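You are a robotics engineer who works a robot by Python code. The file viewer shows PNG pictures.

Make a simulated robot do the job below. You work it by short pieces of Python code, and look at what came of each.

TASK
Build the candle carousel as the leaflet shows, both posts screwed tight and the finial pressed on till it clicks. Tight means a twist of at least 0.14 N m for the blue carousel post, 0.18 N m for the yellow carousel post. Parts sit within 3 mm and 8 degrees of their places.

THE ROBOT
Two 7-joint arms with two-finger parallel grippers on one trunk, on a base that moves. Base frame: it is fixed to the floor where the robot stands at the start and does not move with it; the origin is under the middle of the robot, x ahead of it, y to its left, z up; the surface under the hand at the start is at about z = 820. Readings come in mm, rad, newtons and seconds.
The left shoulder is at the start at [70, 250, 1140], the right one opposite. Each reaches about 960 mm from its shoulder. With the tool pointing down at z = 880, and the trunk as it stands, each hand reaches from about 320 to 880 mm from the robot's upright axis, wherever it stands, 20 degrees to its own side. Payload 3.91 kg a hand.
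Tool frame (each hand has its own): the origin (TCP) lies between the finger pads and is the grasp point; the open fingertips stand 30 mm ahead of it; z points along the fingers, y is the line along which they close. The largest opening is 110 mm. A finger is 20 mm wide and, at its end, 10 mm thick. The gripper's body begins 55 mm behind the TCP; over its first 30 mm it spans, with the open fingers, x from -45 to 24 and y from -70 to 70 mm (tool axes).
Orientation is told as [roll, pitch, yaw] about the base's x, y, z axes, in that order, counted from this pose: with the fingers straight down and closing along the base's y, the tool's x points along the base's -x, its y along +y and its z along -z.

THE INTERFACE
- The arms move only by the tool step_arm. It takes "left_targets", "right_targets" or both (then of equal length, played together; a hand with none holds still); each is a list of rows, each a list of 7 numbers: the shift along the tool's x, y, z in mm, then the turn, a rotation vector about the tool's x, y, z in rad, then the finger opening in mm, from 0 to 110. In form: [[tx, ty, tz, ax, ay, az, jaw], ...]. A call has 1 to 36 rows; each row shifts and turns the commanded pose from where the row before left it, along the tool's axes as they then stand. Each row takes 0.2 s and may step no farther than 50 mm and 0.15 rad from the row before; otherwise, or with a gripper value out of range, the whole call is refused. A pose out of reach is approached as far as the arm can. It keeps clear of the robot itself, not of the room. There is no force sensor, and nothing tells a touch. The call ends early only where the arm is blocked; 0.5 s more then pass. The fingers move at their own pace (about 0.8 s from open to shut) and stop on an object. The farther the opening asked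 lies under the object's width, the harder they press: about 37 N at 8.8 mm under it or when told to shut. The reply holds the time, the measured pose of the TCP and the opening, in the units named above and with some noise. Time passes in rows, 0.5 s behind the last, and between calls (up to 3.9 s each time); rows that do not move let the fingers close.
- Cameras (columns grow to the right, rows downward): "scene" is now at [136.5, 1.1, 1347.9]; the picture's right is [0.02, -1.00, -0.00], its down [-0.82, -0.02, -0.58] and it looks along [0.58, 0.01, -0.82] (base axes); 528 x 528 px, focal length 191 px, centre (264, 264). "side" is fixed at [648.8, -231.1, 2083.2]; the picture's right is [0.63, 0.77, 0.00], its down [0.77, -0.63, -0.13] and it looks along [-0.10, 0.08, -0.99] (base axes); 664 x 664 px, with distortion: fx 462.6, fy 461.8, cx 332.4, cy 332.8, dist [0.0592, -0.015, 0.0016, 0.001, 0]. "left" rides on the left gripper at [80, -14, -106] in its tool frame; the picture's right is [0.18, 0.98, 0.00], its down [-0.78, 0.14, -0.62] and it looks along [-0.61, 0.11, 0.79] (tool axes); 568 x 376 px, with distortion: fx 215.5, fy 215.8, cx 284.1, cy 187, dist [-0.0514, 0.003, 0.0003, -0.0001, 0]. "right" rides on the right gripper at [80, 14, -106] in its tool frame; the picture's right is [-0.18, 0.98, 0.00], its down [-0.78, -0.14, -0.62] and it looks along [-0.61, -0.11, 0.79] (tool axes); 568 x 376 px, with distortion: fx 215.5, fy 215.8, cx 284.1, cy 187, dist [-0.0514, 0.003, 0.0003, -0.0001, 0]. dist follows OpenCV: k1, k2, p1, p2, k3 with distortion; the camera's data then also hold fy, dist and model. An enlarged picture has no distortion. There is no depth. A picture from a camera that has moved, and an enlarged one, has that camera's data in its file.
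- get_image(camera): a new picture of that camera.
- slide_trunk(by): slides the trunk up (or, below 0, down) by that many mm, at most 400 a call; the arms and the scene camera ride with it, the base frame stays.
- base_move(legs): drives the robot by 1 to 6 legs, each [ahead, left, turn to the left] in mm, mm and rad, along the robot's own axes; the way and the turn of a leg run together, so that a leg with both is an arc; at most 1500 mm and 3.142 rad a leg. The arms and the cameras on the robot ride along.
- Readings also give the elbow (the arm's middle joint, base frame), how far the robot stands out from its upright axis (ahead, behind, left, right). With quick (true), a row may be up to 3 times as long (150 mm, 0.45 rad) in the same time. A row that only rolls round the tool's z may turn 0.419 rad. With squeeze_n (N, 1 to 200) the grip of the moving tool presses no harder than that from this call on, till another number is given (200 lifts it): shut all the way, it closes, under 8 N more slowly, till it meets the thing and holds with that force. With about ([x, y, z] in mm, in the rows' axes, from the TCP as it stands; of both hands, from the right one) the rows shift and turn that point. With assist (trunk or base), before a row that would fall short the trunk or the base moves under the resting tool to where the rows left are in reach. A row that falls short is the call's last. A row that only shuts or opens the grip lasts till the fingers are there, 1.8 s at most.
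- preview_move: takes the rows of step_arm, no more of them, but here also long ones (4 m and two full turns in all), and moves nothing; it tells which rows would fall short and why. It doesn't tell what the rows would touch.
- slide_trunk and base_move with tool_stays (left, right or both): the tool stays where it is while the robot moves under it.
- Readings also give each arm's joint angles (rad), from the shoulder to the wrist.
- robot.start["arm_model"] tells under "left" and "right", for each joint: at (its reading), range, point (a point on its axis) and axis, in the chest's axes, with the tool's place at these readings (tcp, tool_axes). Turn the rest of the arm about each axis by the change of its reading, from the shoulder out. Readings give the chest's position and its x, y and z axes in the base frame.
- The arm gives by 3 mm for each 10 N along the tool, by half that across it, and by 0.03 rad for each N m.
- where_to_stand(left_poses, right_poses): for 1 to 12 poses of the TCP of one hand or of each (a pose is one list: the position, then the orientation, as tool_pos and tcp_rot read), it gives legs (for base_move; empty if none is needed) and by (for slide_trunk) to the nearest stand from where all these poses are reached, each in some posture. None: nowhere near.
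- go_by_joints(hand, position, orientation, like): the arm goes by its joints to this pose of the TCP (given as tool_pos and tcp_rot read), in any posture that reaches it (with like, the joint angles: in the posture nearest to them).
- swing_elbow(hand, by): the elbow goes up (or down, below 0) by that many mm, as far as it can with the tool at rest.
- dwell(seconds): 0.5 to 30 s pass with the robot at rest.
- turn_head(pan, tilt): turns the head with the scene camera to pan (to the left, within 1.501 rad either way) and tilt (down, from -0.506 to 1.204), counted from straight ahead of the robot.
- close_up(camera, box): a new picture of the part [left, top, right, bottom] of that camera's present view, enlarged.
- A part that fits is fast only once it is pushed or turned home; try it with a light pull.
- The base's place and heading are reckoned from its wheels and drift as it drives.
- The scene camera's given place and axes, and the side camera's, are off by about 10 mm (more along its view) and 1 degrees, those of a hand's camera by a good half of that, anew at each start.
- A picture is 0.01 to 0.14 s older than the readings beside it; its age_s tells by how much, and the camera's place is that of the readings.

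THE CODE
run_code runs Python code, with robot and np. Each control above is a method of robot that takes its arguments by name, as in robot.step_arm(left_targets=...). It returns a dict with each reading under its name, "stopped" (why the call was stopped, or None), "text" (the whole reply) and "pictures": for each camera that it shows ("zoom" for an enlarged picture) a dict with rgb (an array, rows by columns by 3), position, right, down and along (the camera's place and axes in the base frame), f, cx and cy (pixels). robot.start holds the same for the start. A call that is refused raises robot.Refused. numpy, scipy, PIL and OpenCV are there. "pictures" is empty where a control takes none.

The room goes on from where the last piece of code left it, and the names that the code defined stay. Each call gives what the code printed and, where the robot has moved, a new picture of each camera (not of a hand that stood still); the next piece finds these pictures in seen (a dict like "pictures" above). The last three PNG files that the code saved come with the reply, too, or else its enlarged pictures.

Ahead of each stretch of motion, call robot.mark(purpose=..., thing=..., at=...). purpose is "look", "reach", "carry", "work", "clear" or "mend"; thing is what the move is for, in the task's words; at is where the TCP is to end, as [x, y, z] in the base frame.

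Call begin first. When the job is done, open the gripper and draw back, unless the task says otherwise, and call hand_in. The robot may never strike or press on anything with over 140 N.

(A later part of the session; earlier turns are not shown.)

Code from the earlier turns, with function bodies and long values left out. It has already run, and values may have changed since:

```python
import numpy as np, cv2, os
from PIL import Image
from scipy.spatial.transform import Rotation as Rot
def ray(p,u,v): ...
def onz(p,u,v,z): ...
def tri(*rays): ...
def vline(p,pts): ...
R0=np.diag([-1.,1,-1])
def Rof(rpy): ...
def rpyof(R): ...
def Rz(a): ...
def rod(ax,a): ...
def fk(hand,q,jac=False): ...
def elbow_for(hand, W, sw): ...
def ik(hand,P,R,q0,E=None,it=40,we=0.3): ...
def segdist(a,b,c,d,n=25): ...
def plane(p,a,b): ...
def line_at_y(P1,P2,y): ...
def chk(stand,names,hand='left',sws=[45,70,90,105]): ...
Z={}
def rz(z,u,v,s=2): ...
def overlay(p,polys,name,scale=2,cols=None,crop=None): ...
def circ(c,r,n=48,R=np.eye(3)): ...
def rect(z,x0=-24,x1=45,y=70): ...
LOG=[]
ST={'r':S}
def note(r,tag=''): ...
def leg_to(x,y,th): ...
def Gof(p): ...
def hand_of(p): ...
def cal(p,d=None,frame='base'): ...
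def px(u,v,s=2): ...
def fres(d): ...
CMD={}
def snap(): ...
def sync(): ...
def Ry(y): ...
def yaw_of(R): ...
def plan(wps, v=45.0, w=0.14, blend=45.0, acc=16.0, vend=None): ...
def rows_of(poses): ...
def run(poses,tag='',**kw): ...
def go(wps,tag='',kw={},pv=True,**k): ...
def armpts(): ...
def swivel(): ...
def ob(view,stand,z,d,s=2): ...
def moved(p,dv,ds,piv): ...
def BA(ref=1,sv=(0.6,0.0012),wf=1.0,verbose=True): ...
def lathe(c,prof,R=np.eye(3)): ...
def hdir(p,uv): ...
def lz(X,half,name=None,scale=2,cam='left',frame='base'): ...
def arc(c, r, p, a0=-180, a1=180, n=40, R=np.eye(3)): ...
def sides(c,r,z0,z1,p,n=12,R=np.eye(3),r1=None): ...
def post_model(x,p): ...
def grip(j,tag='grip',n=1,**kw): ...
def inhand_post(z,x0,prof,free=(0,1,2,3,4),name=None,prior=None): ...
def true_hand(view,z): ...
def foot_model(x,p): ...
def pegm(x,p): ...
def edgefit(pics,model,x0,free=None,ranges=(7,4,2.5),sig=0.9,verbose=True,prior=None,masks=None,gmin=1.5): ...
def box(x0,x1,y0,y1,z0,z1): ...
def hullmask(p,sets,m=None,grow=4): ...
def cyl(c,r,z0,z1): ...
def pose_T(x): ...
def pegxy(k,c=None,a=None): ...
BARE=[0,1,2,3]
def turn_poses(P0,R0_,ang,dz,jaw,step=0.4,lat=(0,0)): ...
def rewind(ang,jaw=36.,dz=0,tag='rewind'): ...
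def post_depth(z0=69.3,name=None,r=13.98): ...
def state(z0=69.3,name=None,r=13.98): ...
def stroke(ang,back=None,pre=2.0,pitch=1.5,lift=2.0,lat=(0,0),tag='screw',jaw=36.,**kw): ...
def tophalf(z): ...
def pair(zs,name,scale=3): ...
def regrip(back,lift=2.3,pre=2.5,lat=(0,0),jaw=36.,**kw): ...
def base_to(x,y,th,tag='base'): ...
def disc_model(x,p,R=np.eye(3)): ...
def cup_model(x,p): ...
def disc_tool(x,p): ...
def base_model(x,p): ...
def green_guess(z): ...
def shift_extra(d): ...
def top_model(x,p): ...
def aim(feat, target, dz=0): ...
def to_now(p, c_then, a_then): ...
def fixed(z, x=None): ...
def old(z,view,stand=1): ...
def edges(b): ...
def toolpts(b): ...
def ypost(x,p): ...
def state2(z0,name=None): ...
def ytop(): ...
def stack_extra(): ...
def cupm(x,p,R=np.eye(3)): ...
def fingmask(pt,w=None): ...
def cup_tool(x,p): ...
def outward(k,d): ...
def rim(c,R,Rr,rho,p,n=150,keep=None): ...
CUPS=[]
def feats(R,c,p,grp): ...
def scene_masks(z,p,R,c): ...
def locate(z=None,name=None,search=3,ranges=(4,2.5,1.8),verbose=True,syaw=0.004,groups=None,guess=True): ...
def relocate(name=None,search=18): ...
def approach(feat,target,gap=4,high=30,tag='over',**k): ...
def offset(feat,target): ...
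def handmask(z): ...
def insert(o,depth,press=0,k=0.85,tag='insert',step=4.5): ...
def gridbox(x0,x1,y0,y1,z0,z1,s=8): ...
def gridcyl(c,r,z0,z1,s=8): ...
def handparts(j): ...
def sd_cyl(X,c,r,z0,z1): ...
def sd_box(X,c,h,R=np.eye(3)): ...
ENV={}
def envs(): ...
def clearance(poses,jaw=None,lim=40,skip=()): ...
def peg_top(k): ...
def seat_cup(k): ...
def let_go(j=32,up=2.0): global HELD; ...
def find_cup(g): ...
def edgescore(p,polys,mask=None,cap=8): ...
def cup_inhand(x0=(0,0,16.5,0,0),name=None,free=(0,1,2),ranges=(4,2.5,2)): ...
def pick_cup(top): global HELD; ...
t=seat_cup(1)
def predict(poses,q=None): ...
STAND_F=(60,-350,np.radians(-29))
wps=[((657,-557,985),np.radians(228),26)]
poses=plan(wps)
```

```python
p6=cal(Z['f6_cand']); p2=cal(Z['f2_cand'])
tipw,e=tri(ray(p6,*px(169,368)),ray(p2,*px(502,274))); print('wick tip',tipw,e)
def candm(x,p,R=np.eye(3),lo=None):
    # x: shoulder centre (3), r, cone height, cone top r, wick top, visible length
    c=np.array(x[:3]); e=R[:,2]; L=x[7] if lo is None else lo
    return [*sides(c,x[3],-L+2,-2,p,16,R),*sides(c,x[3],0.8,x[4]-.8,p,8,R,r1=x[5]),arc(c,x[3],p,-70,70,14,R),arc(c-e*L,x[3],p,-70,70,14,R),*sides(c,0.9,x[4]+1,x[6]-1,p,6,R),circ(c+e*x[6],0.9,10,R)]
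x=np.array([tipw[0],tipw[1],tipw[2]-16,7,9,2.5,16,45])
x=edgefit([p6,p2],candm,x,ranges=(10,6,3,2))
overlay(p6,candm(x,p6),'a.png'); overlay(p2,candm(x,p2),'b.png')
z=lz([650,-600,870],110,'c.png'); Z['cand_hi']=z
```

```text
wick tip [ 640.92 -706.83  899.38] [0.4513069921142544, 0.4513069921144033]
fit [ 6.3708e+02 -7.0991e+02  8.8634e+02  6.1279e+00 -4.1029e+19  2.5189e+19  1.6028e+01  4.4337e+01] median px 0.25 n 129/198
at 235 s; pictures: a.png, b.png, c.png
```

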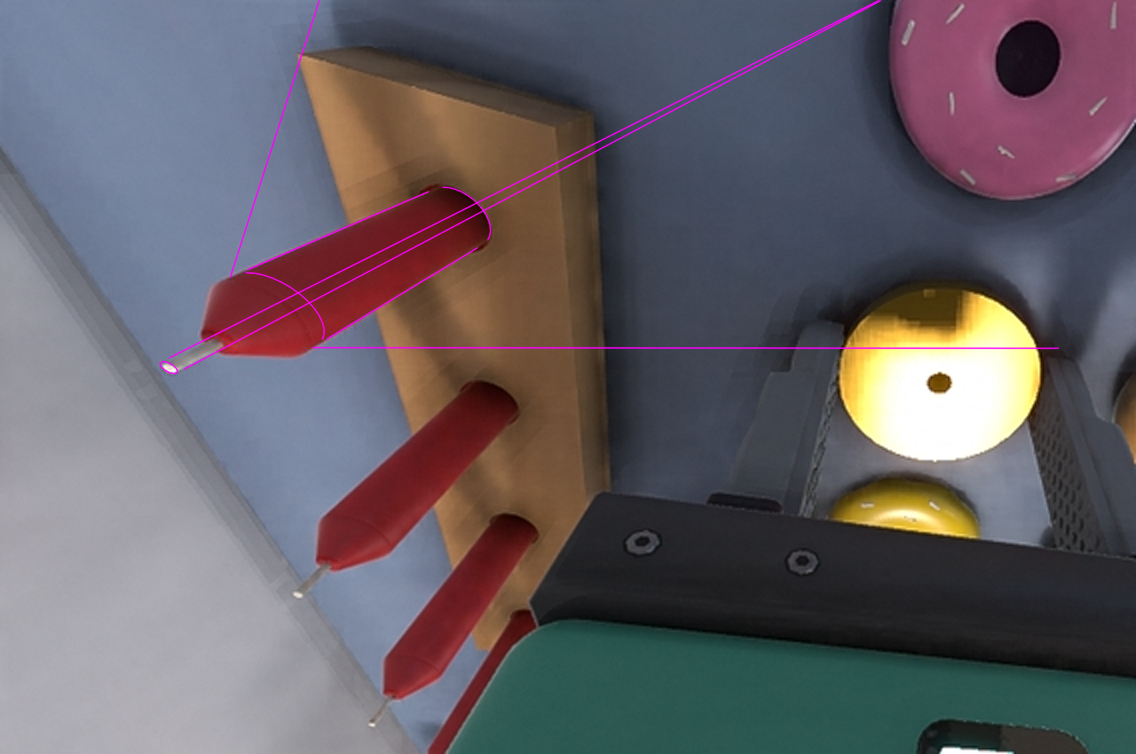

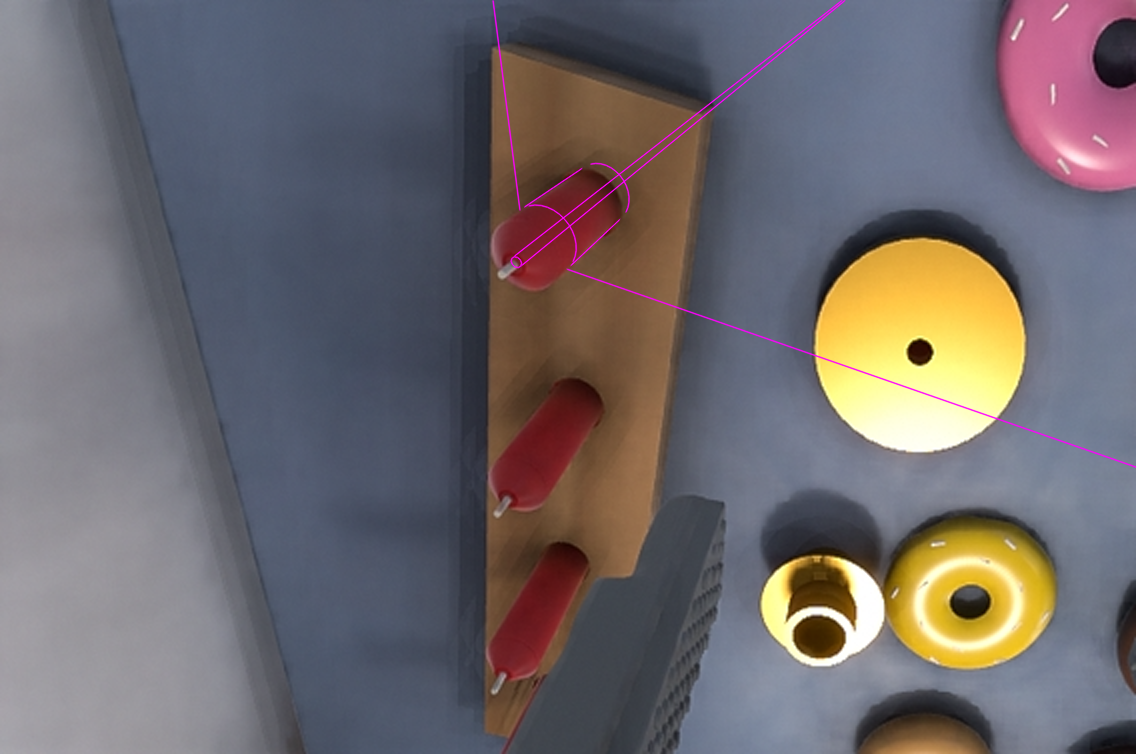

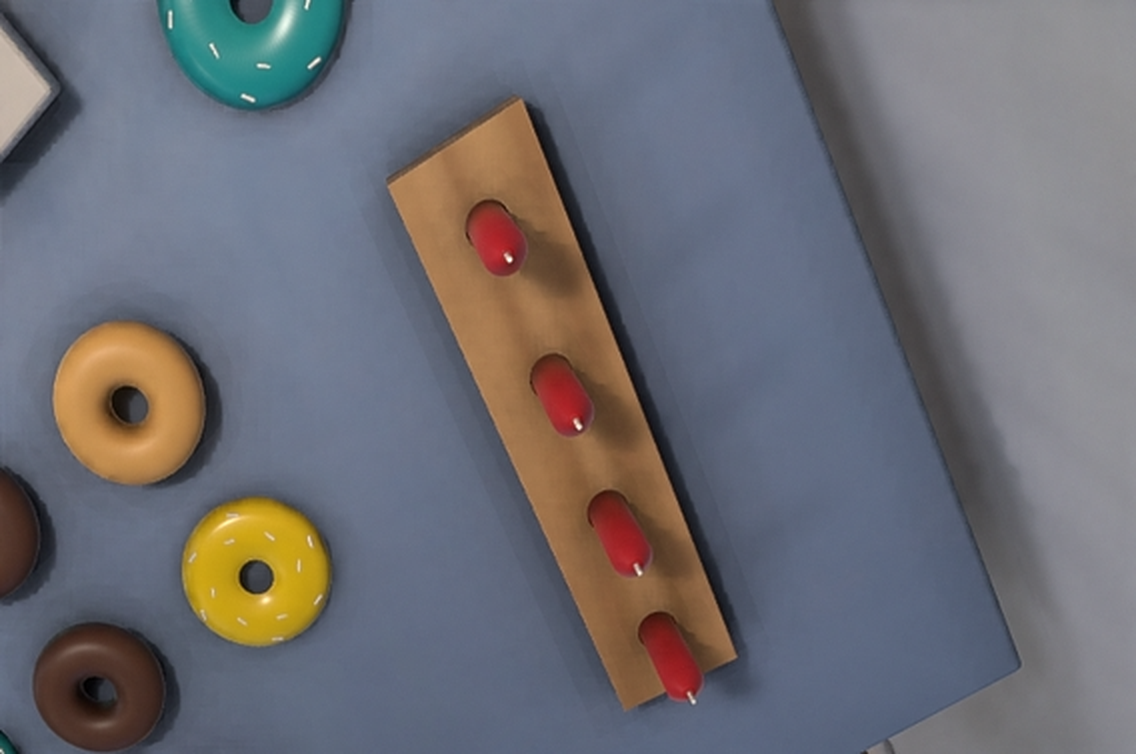

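```python
def candm(x,p,R=np.eye(3),foot=True):
    # x: wick tip (3), r, shoulder depth, cone top depth, cone top r, foot depth
    c=np.array(x[:3]); e=R[:,2]
    out=[*sides(c,x[3],-x[7]+2,-x[4]-1.5,p,18,R),*sides(c,x[3],-x[4]+1,-x[5]-1,p,6,R,r1=x[6]),arc(c-e*x[4],x[3],p,-70,70,14,R),*sides(c,0.9,-x[5]+1,-.8,p,6,R),circ(c,0.9,10,R)]
    if foot: out.append(arc(c-e*x[7],x[3],p,-70,70,14,R))
    return out
x0=np.array([*tipw,6.6,16.5,7.5,2.3,62])
x=edgefit([p6,p2],candm,x0,ranges=(6,4,3,2),prior=lambda x:0.3*(x-x0)/np.array([.5,.5,.5,1,3,3,1,4]))
overlay(p6,candm(x,p6),'a.png'); overlay(p2,candm(x,p2),'b.png'); CANDX=x.copy()
p=cal(Z['cand_hi'])
tips=[onz(p,*px(u,v),899.4) for u,v in((509,258),(578,426),(639,571),(693,700))]; print(np.array(tips))
```

```text
fit [ 638.0405 -709.1889  901.5869    6.2093   14.0134    6.2264    2.5213   60.9701] median px 0.35 n 172/198
[[ 656.05 -552.67  899.4 ]
 [ 650.93 -602.48  899.4 ]
 [ 646.24 -651.99  899.4 ]
 [ 641.43 -701.94  899.4 ]]
at 235 s; pictures: a.png, b.png
```

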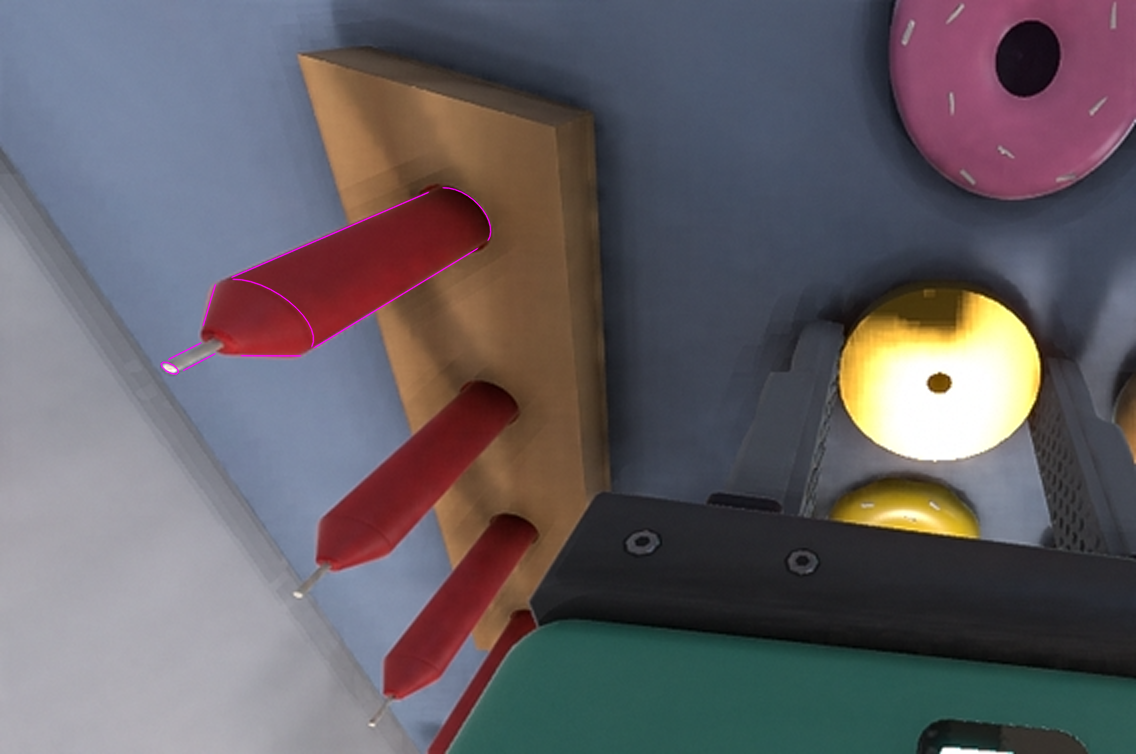

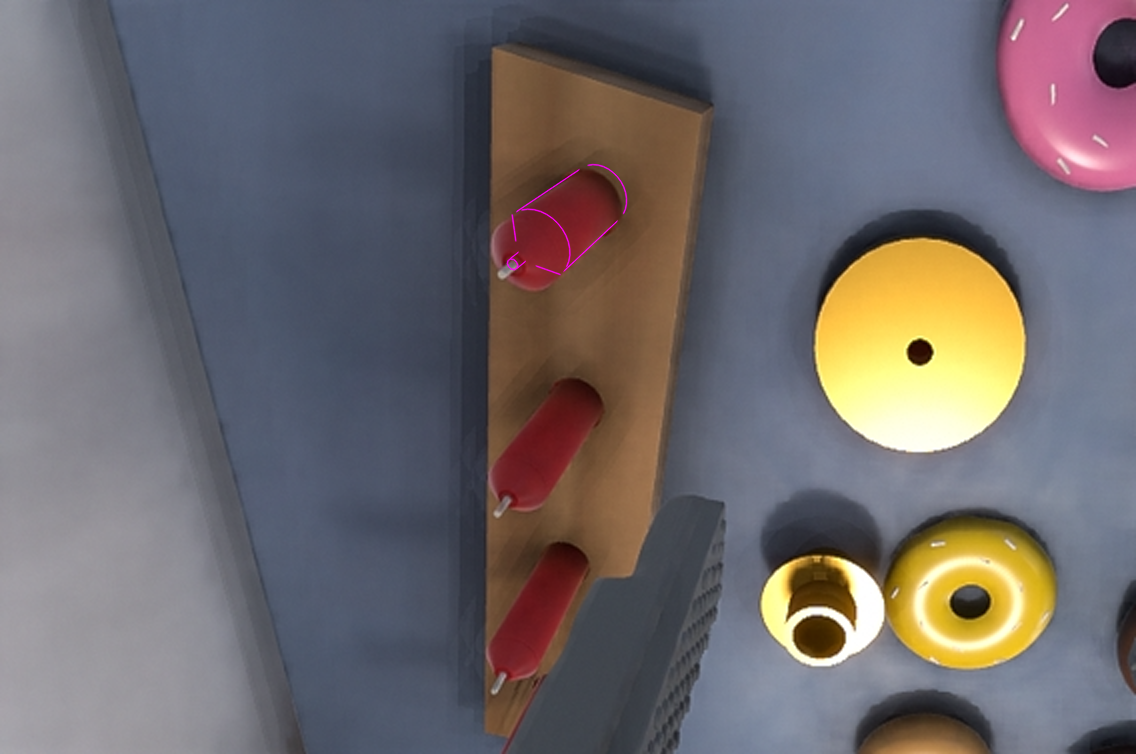

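```python
THING='candle'
CAND=[6.45,14.5,6.5,2.6,62.5]
def candm(x,p,R=np.eye(3),foot=True):
    # x: wick tip (3), r, shoulder depth, cone top depth, cone top r, foot depth
    c=np.array(x[:3]); e=R[:,2]; v=R.T@(p['position']-(c-e*x[4])); steep=v[2]/np.hypot(v[0],v[1])>(x[4]-x[5])/(x[3]-x[6])
    out=[*sides(c,x[3],-x[7]+2,-x[4]-1.5,p,18,R),arc(c-e*x[4],x[3],p,-70,70,10,R),*sides(c,0.85,-x[5]+1,-.8,p,5,R),circ(c,0.85,10,R)]
    out+=[arc(c-e*x[4],x[3],p,95,130 if not steep else 178,10,R),arc(c-e*x[4],x[3],p,-130 if not steep else -178,-95,10,R)]
    if foot: out.append(arc(c-e*x[7],x[3],p,-80,80,16,R))
    return out
robot.mark(purpose='reach',thing='candle',at=[656,-553,880])
go([((656.5,-552,955),np.radians(228),26)],'hover candle')
z=lz([656,-553,870],45); p=cal(z); m=handmask(z)
b=max((edgescore(p,candm([656+a,-553+c,899.4,*CAND],p),m),a,c) for a in np.arange(-6,6.1,.5) for c in np.arange(-6,6.1,.5)); print(b)
x0=np.array([656+b[1],-553+b[2],899.4,*CAND])
x=edgefit([p],candm,x0,free=(0,1,2,3,4,7),ranges=(5,3,2),masks=[m],prior=lambda x:0.3*(x-x0)/np.array([5,5,1,1,2,3,1,2]))
overlay(p,candm(x,p),'a.png'); Z['cand_h1']=z
```

```text
[hover candle] t=237.2 pos [ 657.1 -553.8  960. ] rot [-0.006 -0.009 -2.303] jaw 26.1 elbow [ 618.2 -187.8 1218. ] q [ 1.17  0.45 -1.51  1.46 -1.92  1.42  2.36] chest z 1357.1 stopped: None
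   hand [ 653.9  -552.3   960.44] rpy [-0.0063 -0.0078 -2.3057] err [-2.6  -0.3   5.44] rot err [-0.0016  0.0098 -0.0019]
(np.float64(725.9641353817077), np.float64(-0.5), np.float64(0.0))
fit [ 655.4953 -552.9974  898.4595    6.3951   11.1229    6.5       2.6      61.3097] median px 0.26 n 100/103
at 237 s; pictures: scene, left, side, a.png
```

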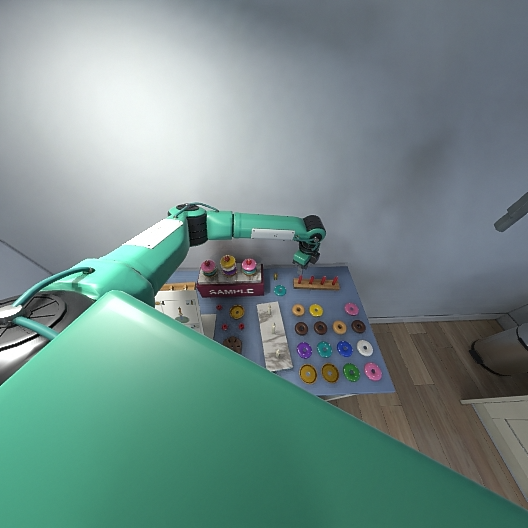

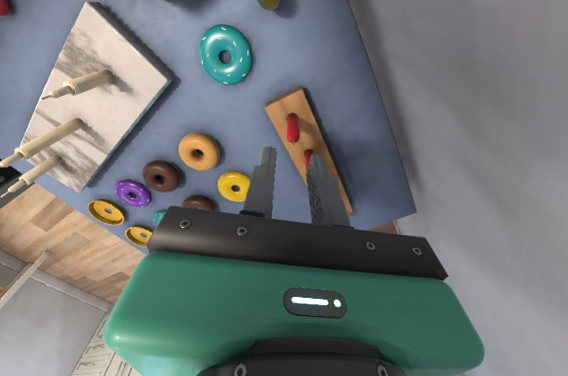

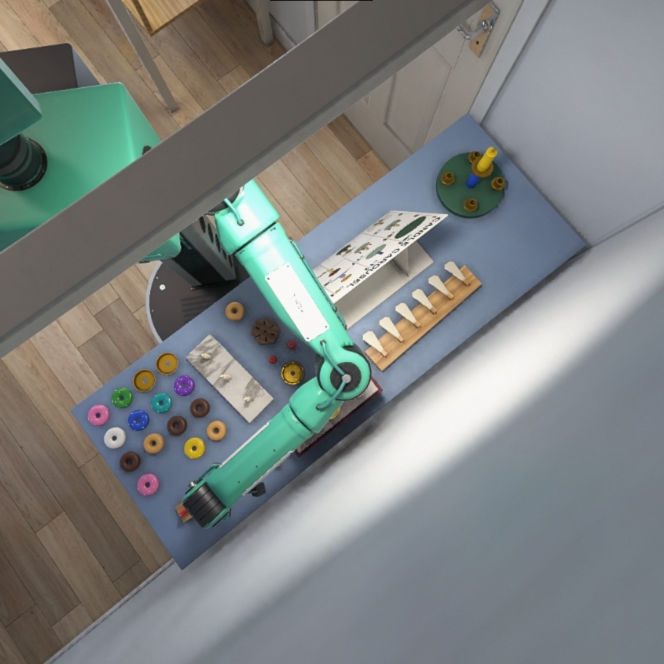

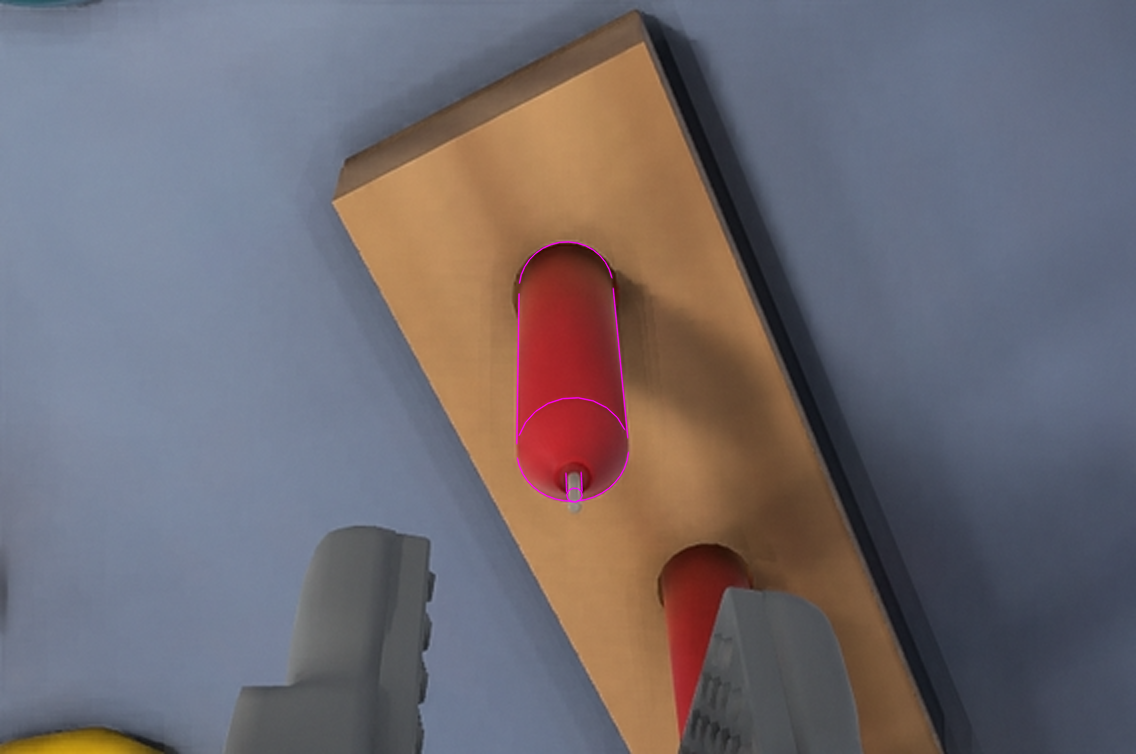

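```python
CAND=[6.5,14.6,6.6,2.6,62.3]
def find_candle(g,name='a.png',s=6):
    z=lz([g[0],g[1],870],45); p=cal(z); m=handmask(z)
    b=max((edgescore(p,candm([g[0]+a,g[1]+c,899.2,*CAND],p),m),a,c) for a in np.arange(-s,s+.1,.5) for c in np.arange(-s,s+.1,.5))
    x0=np.array([g[0]+b[1],g[1]+b[2],899.2,*CAND])
    x=edgefit([p],candm,x0,free=(0,1,2,7),ranges=(4,3,2),masks=[m],prior=lambda x:0.3*(x-x0)/np.array([9,9,1.5,1,2,3,1,2]))
    overlay(p,candm(x,p),name); return x[:3]+ST['P']-hand_of(z)[0]
tipc=find_candle((654.7,-554),'b.png',3)
def cand_tool(x,p,foot=True):
    R=Rot.from_rotvec([x[8],x[9],0]).as_matrix()@R0; return candm(x,p,R,foot)
def pick_candle(tip):
    P=CMD['P']+(tip-ST['P'])+[0,0,-19]
    go([(np.r_[P[:2],P[2]+50],None,None),(P,None,None)],'at candle',v=30,acc=12,vend=3)
robot.mark(purpose='reach',thing='candle',at=[float(v) for v in tipc+[0,0,-19]])
pick_candle(tipc)
z=lz([0,0,10],40,'a.png',frame='tool'); Z['cand_t1']=z
```

```text
fit [ 654.9276 -554.0447  898.8068    6.5      14.6       6.6       2.6      64.7079] median px 0.28 n 99/103
[at candle] t=238.6 pos [ 655.9 -557.2  878.1] rot [-0.006 -0.009 -2.303] jaw 26.1 elbow [ 602.8 -204.1 1179.8] q [ 1.08  0.39 -1.56  1.31 -1.97  1.28  2.31] chest z 1360.0 stopped: None
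   hand [ 655.13 -555.78  878.31] rpy [-0.0057 -0.0073 -2.3063] err [-2.39 -2.04  3.94] rot err [-0.0016  0.0092 -0.0025]
at 239 s; pictures: scene, left, side, b.png, a.png
```

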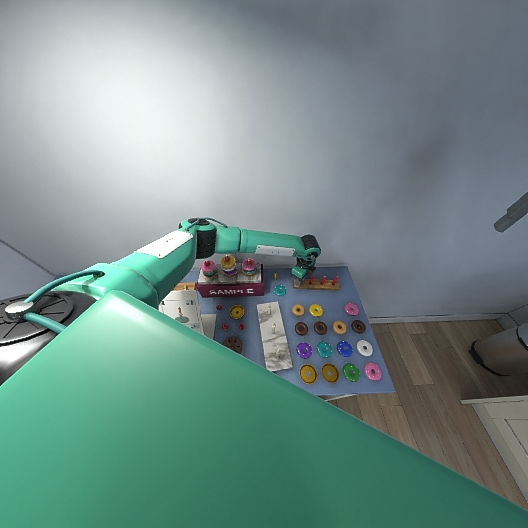

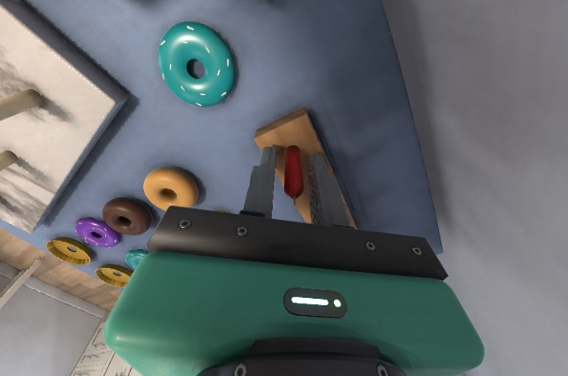

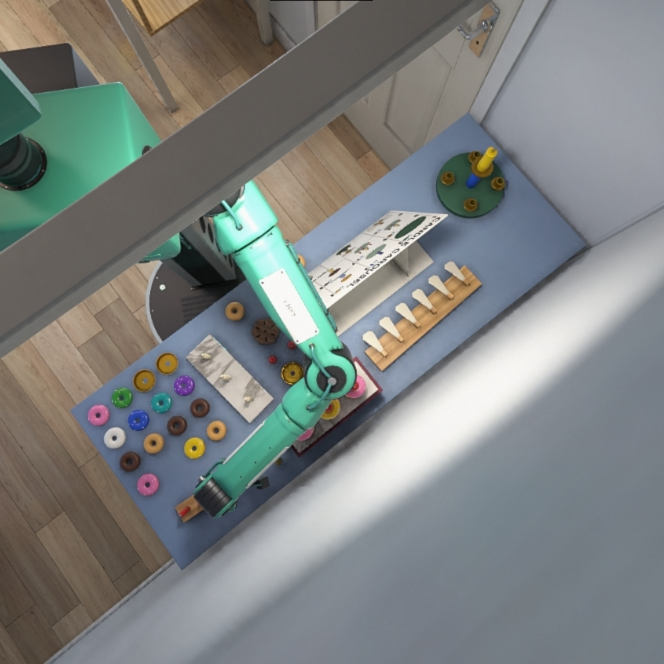

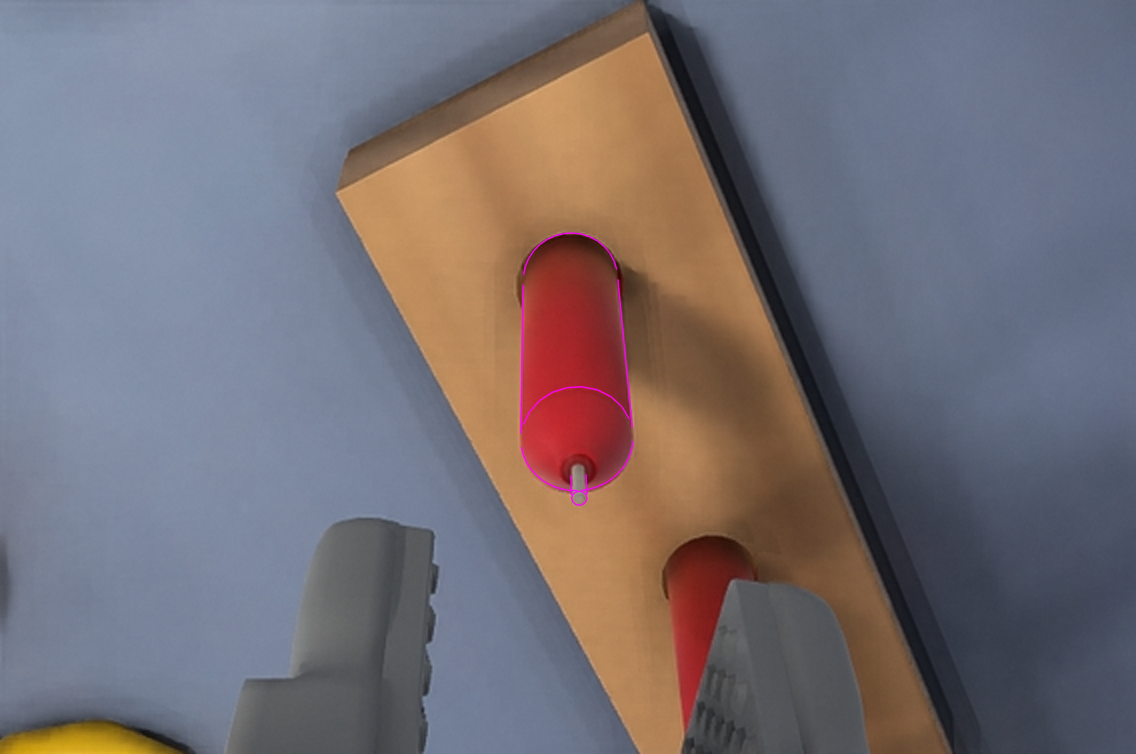

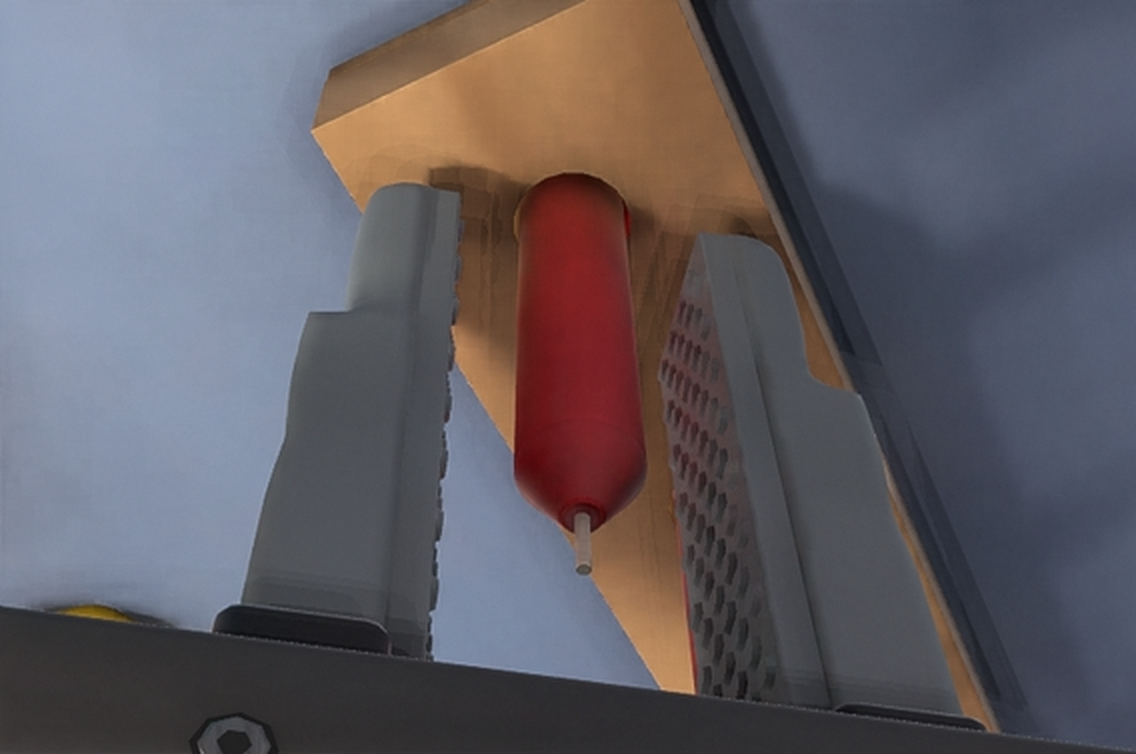

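```python
def candm(x,p,R=np.eye(3),foot=True):
    # x: wick tip (3), r, shoulder depth, cone top depth, cone top r, foot depth
    c=np.array(x[:3]); e=R[:,2]; v=R.T@(p['position']-(c-e*x[4])); k=(x[3]-x[6])/(x[4]-x[5]); s=v[2]/np.hypot(v[0],v[1])*k
    out=[*sides(c,x[3],-x[7]+2,-x[4]-1.0,p,18,R),*sides(c,0.85,-x[5]+1,-.8,p,5,R),circ(c,0.85,10,R)]
    if p.get('near'):
        b=np.arccos(np.clip((x[3]-k*v[2])/np.hypot(v[0],v[1]),-1,1)); a=np.arctan2(v[1],v[0]); t=np.linspace(.1,.9,7)
        for sg in(-1,1):
            rr=x[3]+(x[6]-x[3])*t; out.append(c+np.stack([rr*np.cos(a+sg*b),rr*np.sin(a+sg*b),-x[4]+(x[4]-x[5])*t],1)@R.T)
        out+=[arc(c-e*x[4],x[3],p,90,108,4,R),arc(c-e*x[4],x[3],p,-108,-90,4,R)]
    else: out+=[arc(c-e*x[4],x[3],p,95,178,10,R),arc(c-e*x[4],x[3],p,-178,-95,10,R)]
    if foot: out.append(arc(c-e*x[7],x[3] if foot is True else foot,p,-80,80,16,R))
    return out
def up_tool():
    u=ST['R'].T@[0,0,1.]; return np.array([u[1],-u[0]])   # tilt (rotvec x,y) that takes -z of the tool to 'up'
pt=cal(Z['cand_t1'],frame='tool'); pt['near']=1
tl=up_tool(); print(tl,(Rot.from_rotvec([*tl,0]).as_matrix()@R0)[:,2],ST['R'].T@[0,0,1.])
x0=np.array([0.8,0,-20.7,*CAND,*tl]); x0[7]=64
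x=edgefit([pt],cand_tool,x0,free=(0,1,2,3,4,5,6,7),ranges=(12,7,4,2),masks=[fingmask(pt)],gmin=1.0,prior=lambda x:0.3*(x-x0)/np.array([9,9,.3,1,2,3,1,4,1,1]))
overlay(pt,cand_tool(x,pt),'a.png')
```

```text
[-0.01  0.01] [-0.01 -0.01 -1.  ] [-0.01 -0.01 -1.  ]
fit [  0.9209   0.4775 -20.5109   6.5593  14.4155   7.6894   2.4006  64.446   -0.0057   0.0073] median px 0.28 n 95/95
at 239 s; pictures: a.png
```

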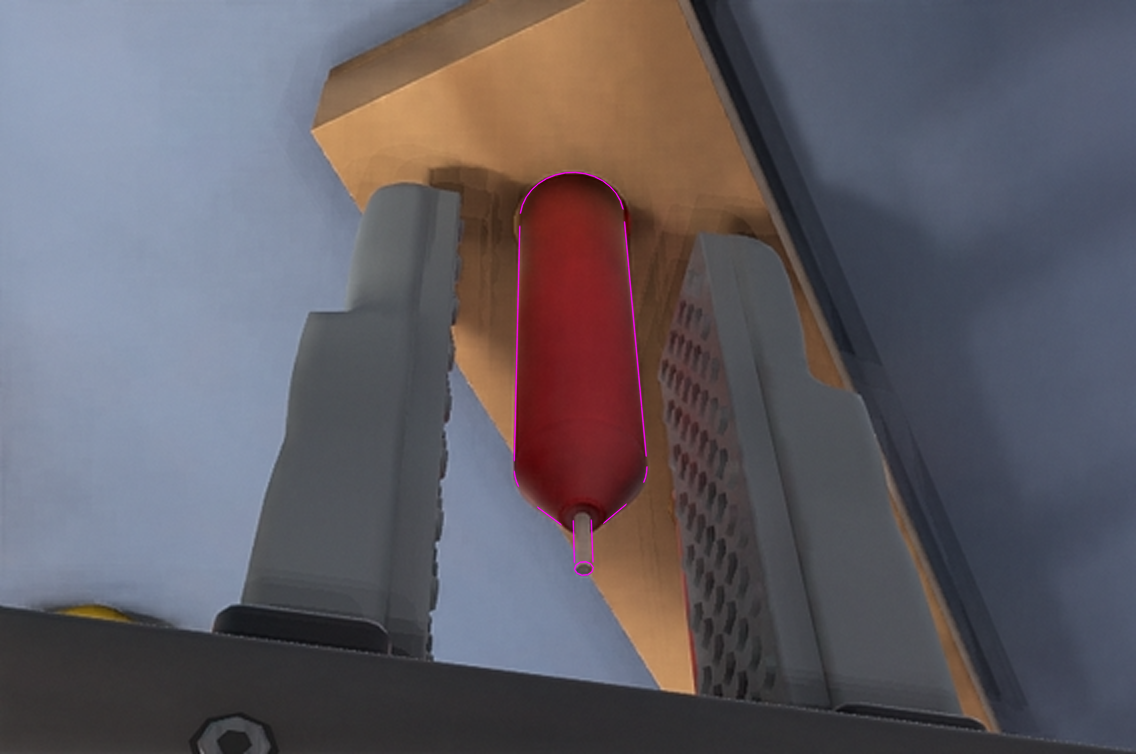

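```python
CAND=[6.52,14.4,7.5,2.4,64.2]
def cand_inhand(x0=None,name=None,L=None,free=(0,1,2,7),half=40,foot=True,pr=None,s=3):
    z=lz([0,0,14],half,frame='tool'); pt=cal(z,frame='tool'); pt['near']=1; ST['cz']=pt
    x0=np.array([0.8,0,-19.5,*CAND,*up_tool()]) if x0 is None else np.array(x0); m=fingmask(pt)
    if L: x0[7]=L
    mod=lambda x,p:cand_tool(x,p,foot)
    if s:
        ys=(0,) if ST['r']['left_grip_width']<16 else np.arange(-2.5,2.6,.5)
        b=max((edgescore(pt,mod(x0+np.r_[a,y,0,np.zeros(7)],pt),m),a,y) for a in np.arange(-s,s+.1,.4) for y in ys); x0=x0+np.r_[b[1:],0,np.zeros(7)]
    sg=np.array([9,9,1.5,1,2,3,1,4,.01,.01]) if pr is None else np.array(pr)
    x=edgefit([pt],mod,x0,free=free,ranges=(6,4,2),masks=[m],gmin=1.0,prior=lambda x:0.3*(x-x0)/sg)
    if name: overlay(pt,mod(x,pt),name)
    return x
grip(0,'grip candle',squeeze_n=20); HELD=[cyl([1,0],6.5,-21,60)]
xg=cand_inhand(name='b.png')
MID_F=np.array([600,-552,1195.])
robot.mark(purpose='carry',thing='candle',at=[float(v) for v in pegxy(1)+[0,0,77]])
P=CMD['P'].copy()
poses=[(P+[0,0,d],CMD['R'],0) for d in (3,9,18)]; sv=dict(CMD); CMD['P']=poses[-1][0]
poses+=plan([(P+[0,0,110],None,None),(MID_F,np.radians(224),None)],acc=22); CMD.update(sv)
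run(poses,'lift candle')
z=lz([0,0,14],40,'a.png',frame='tool')
```

```text
[grip candle] t=239.8 pos [ 655.5 -557.4  878.2] rot [-0.004 -0.001 -2.306] jaw 11.9 elbow [ 600.9 -205.3 1177.1] q [ 1.08  0.39 -1.56  1.31 -1.98  1.29  2.32] chest z 1360.0 stopped: None
   hand [ 652.99 -556.93  878.11] rpy [-0.0031 -0.0019 -2.3067] err [-4.53 -3.19  3.75] rot err [ 0.0006  0.0036 -0.0029]
fit [  0.0291   0.4446 -19.1015   6.52    14.4      7.5      2.4     65.7806  -0.0031   0.0019] median px 0.45 n 42/95
[lift candle] t=242.8 pos [ 600.5 -555.7 1199.6] rot [-0.004 -0.003 -2.376] jaw 11.9 elbow [ 642.3 -190.5 1324.8] q [ 1.46  0.47 -1.35  1.75 -1.63  1.76  2.52] chest z 1359.0 stopped: None
   hand [ 599.05 -555.03 1200.97] rpy [-0.0055 -0.003  -2.3781] err [-0.95 -3.03  5.97] rot err [ 0.0019  0.006  -0.0045]
at 243 s; pictures: scene, left, side, b.png, a.png
```

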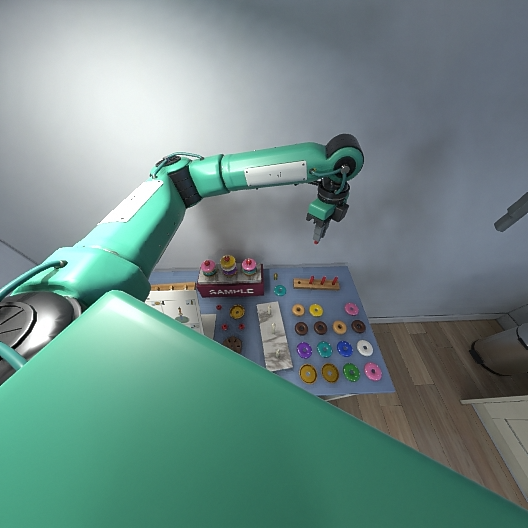

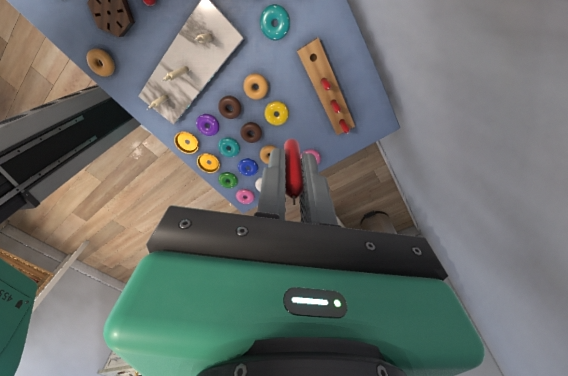

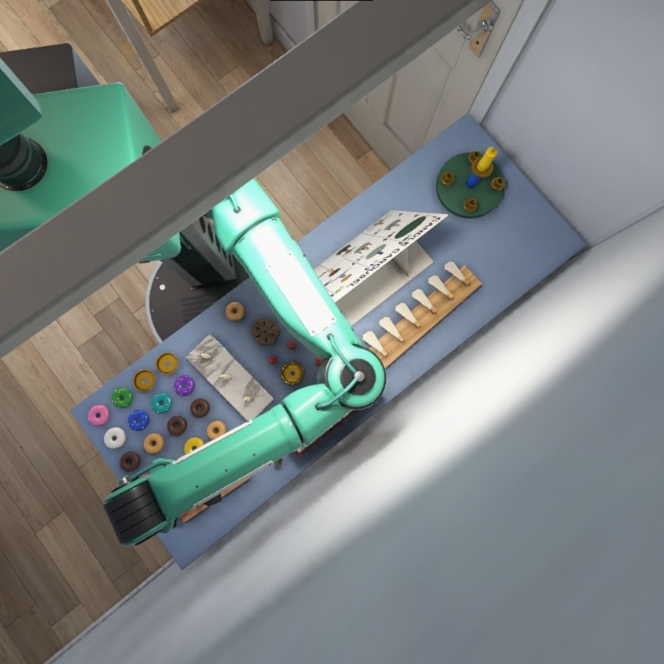

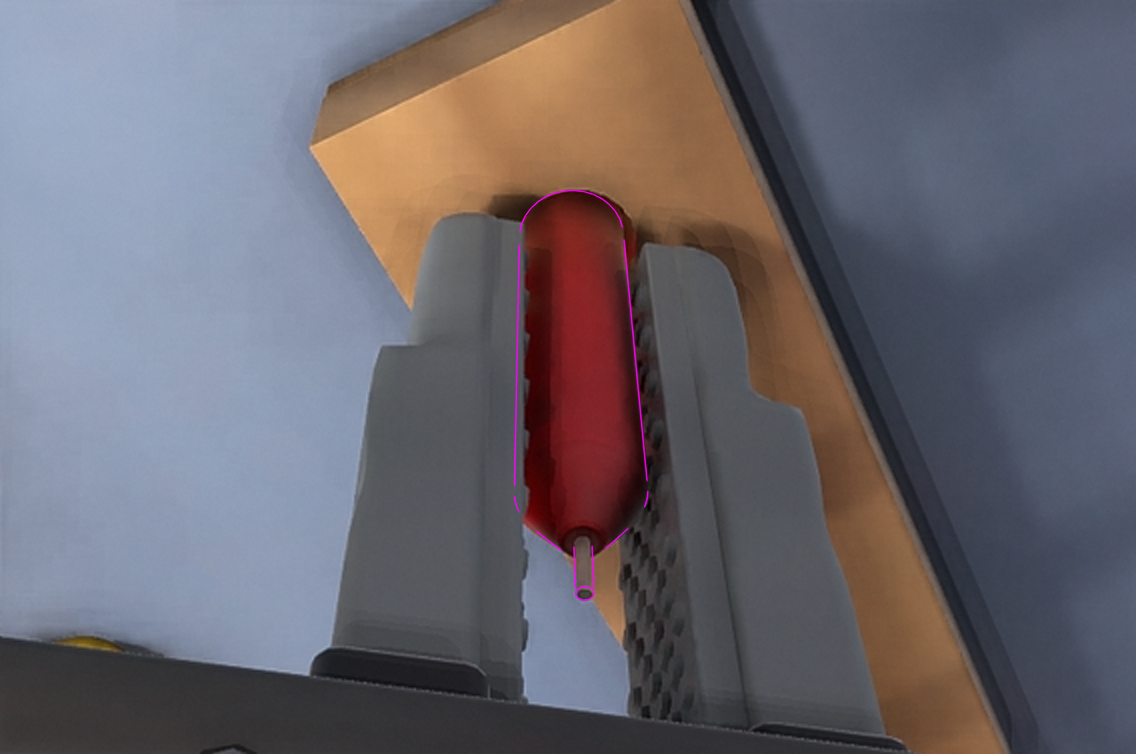

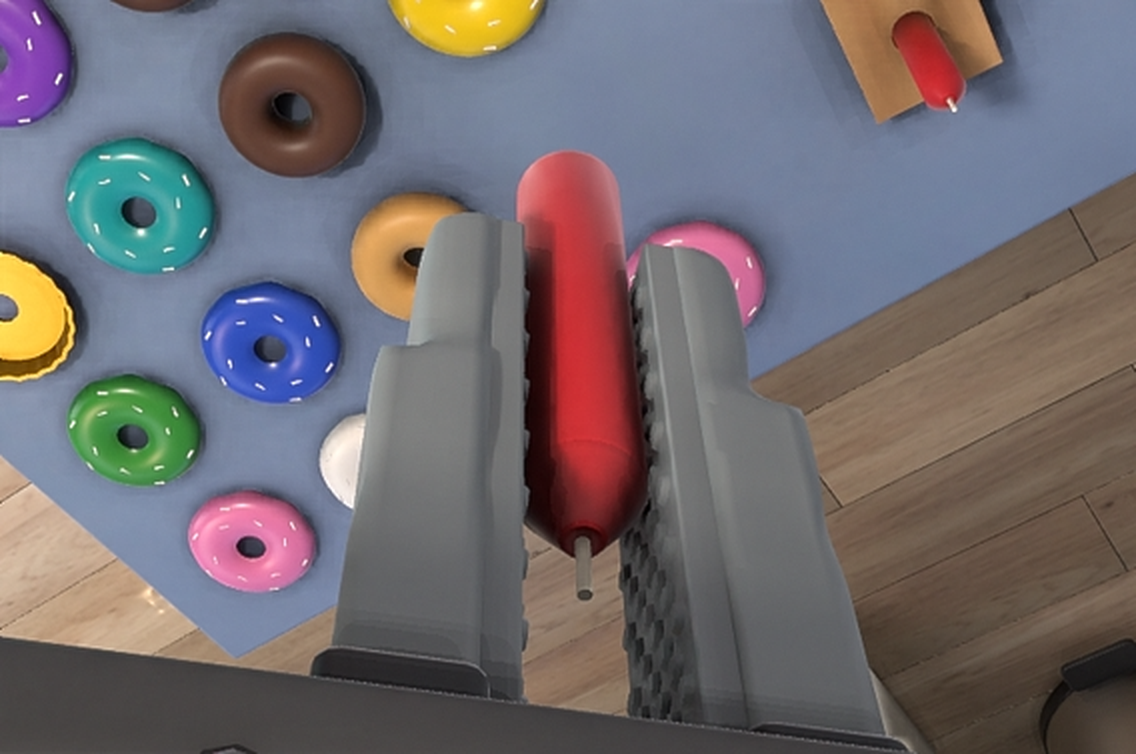

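```python
x0=np.array([1.2,0,-20.6,*CAND,-0.003,0.004]); x0[7]=79
xa=cand_inhand(x0,name='a.png',free=(0,1,2,7),pr=[9,9,1,1,2,3,1,9,.01,.01],s=0)
xb_=cand_inhand(x0,free=(0,1,2,7,8),pr=[9,9,9,1,2,3,1,9,.01,.01],s=0)
zs_=lz(ST['P']+[0,0,-25],45,'b.png',cam='scene'); Z['cand_scene']=zs_
zr_=lz(ST['P']+[0,0,-25],45,'c.png',cam='right')
```

```text
fit [  1.9381  -0.1908 -21.3216   6.52    14.4      7.5      2.4     74.5749  -0.003    0.004 ] median px 0.27 n 49/95
fit [  2.152   -0.0996 -21.543    6.52    14.4      7.5      2.4     74.2983  -0.0002   0.004 ] median px 0.27 n 49/95
at 243 s; pictures: a.png, b.png, c.png
```

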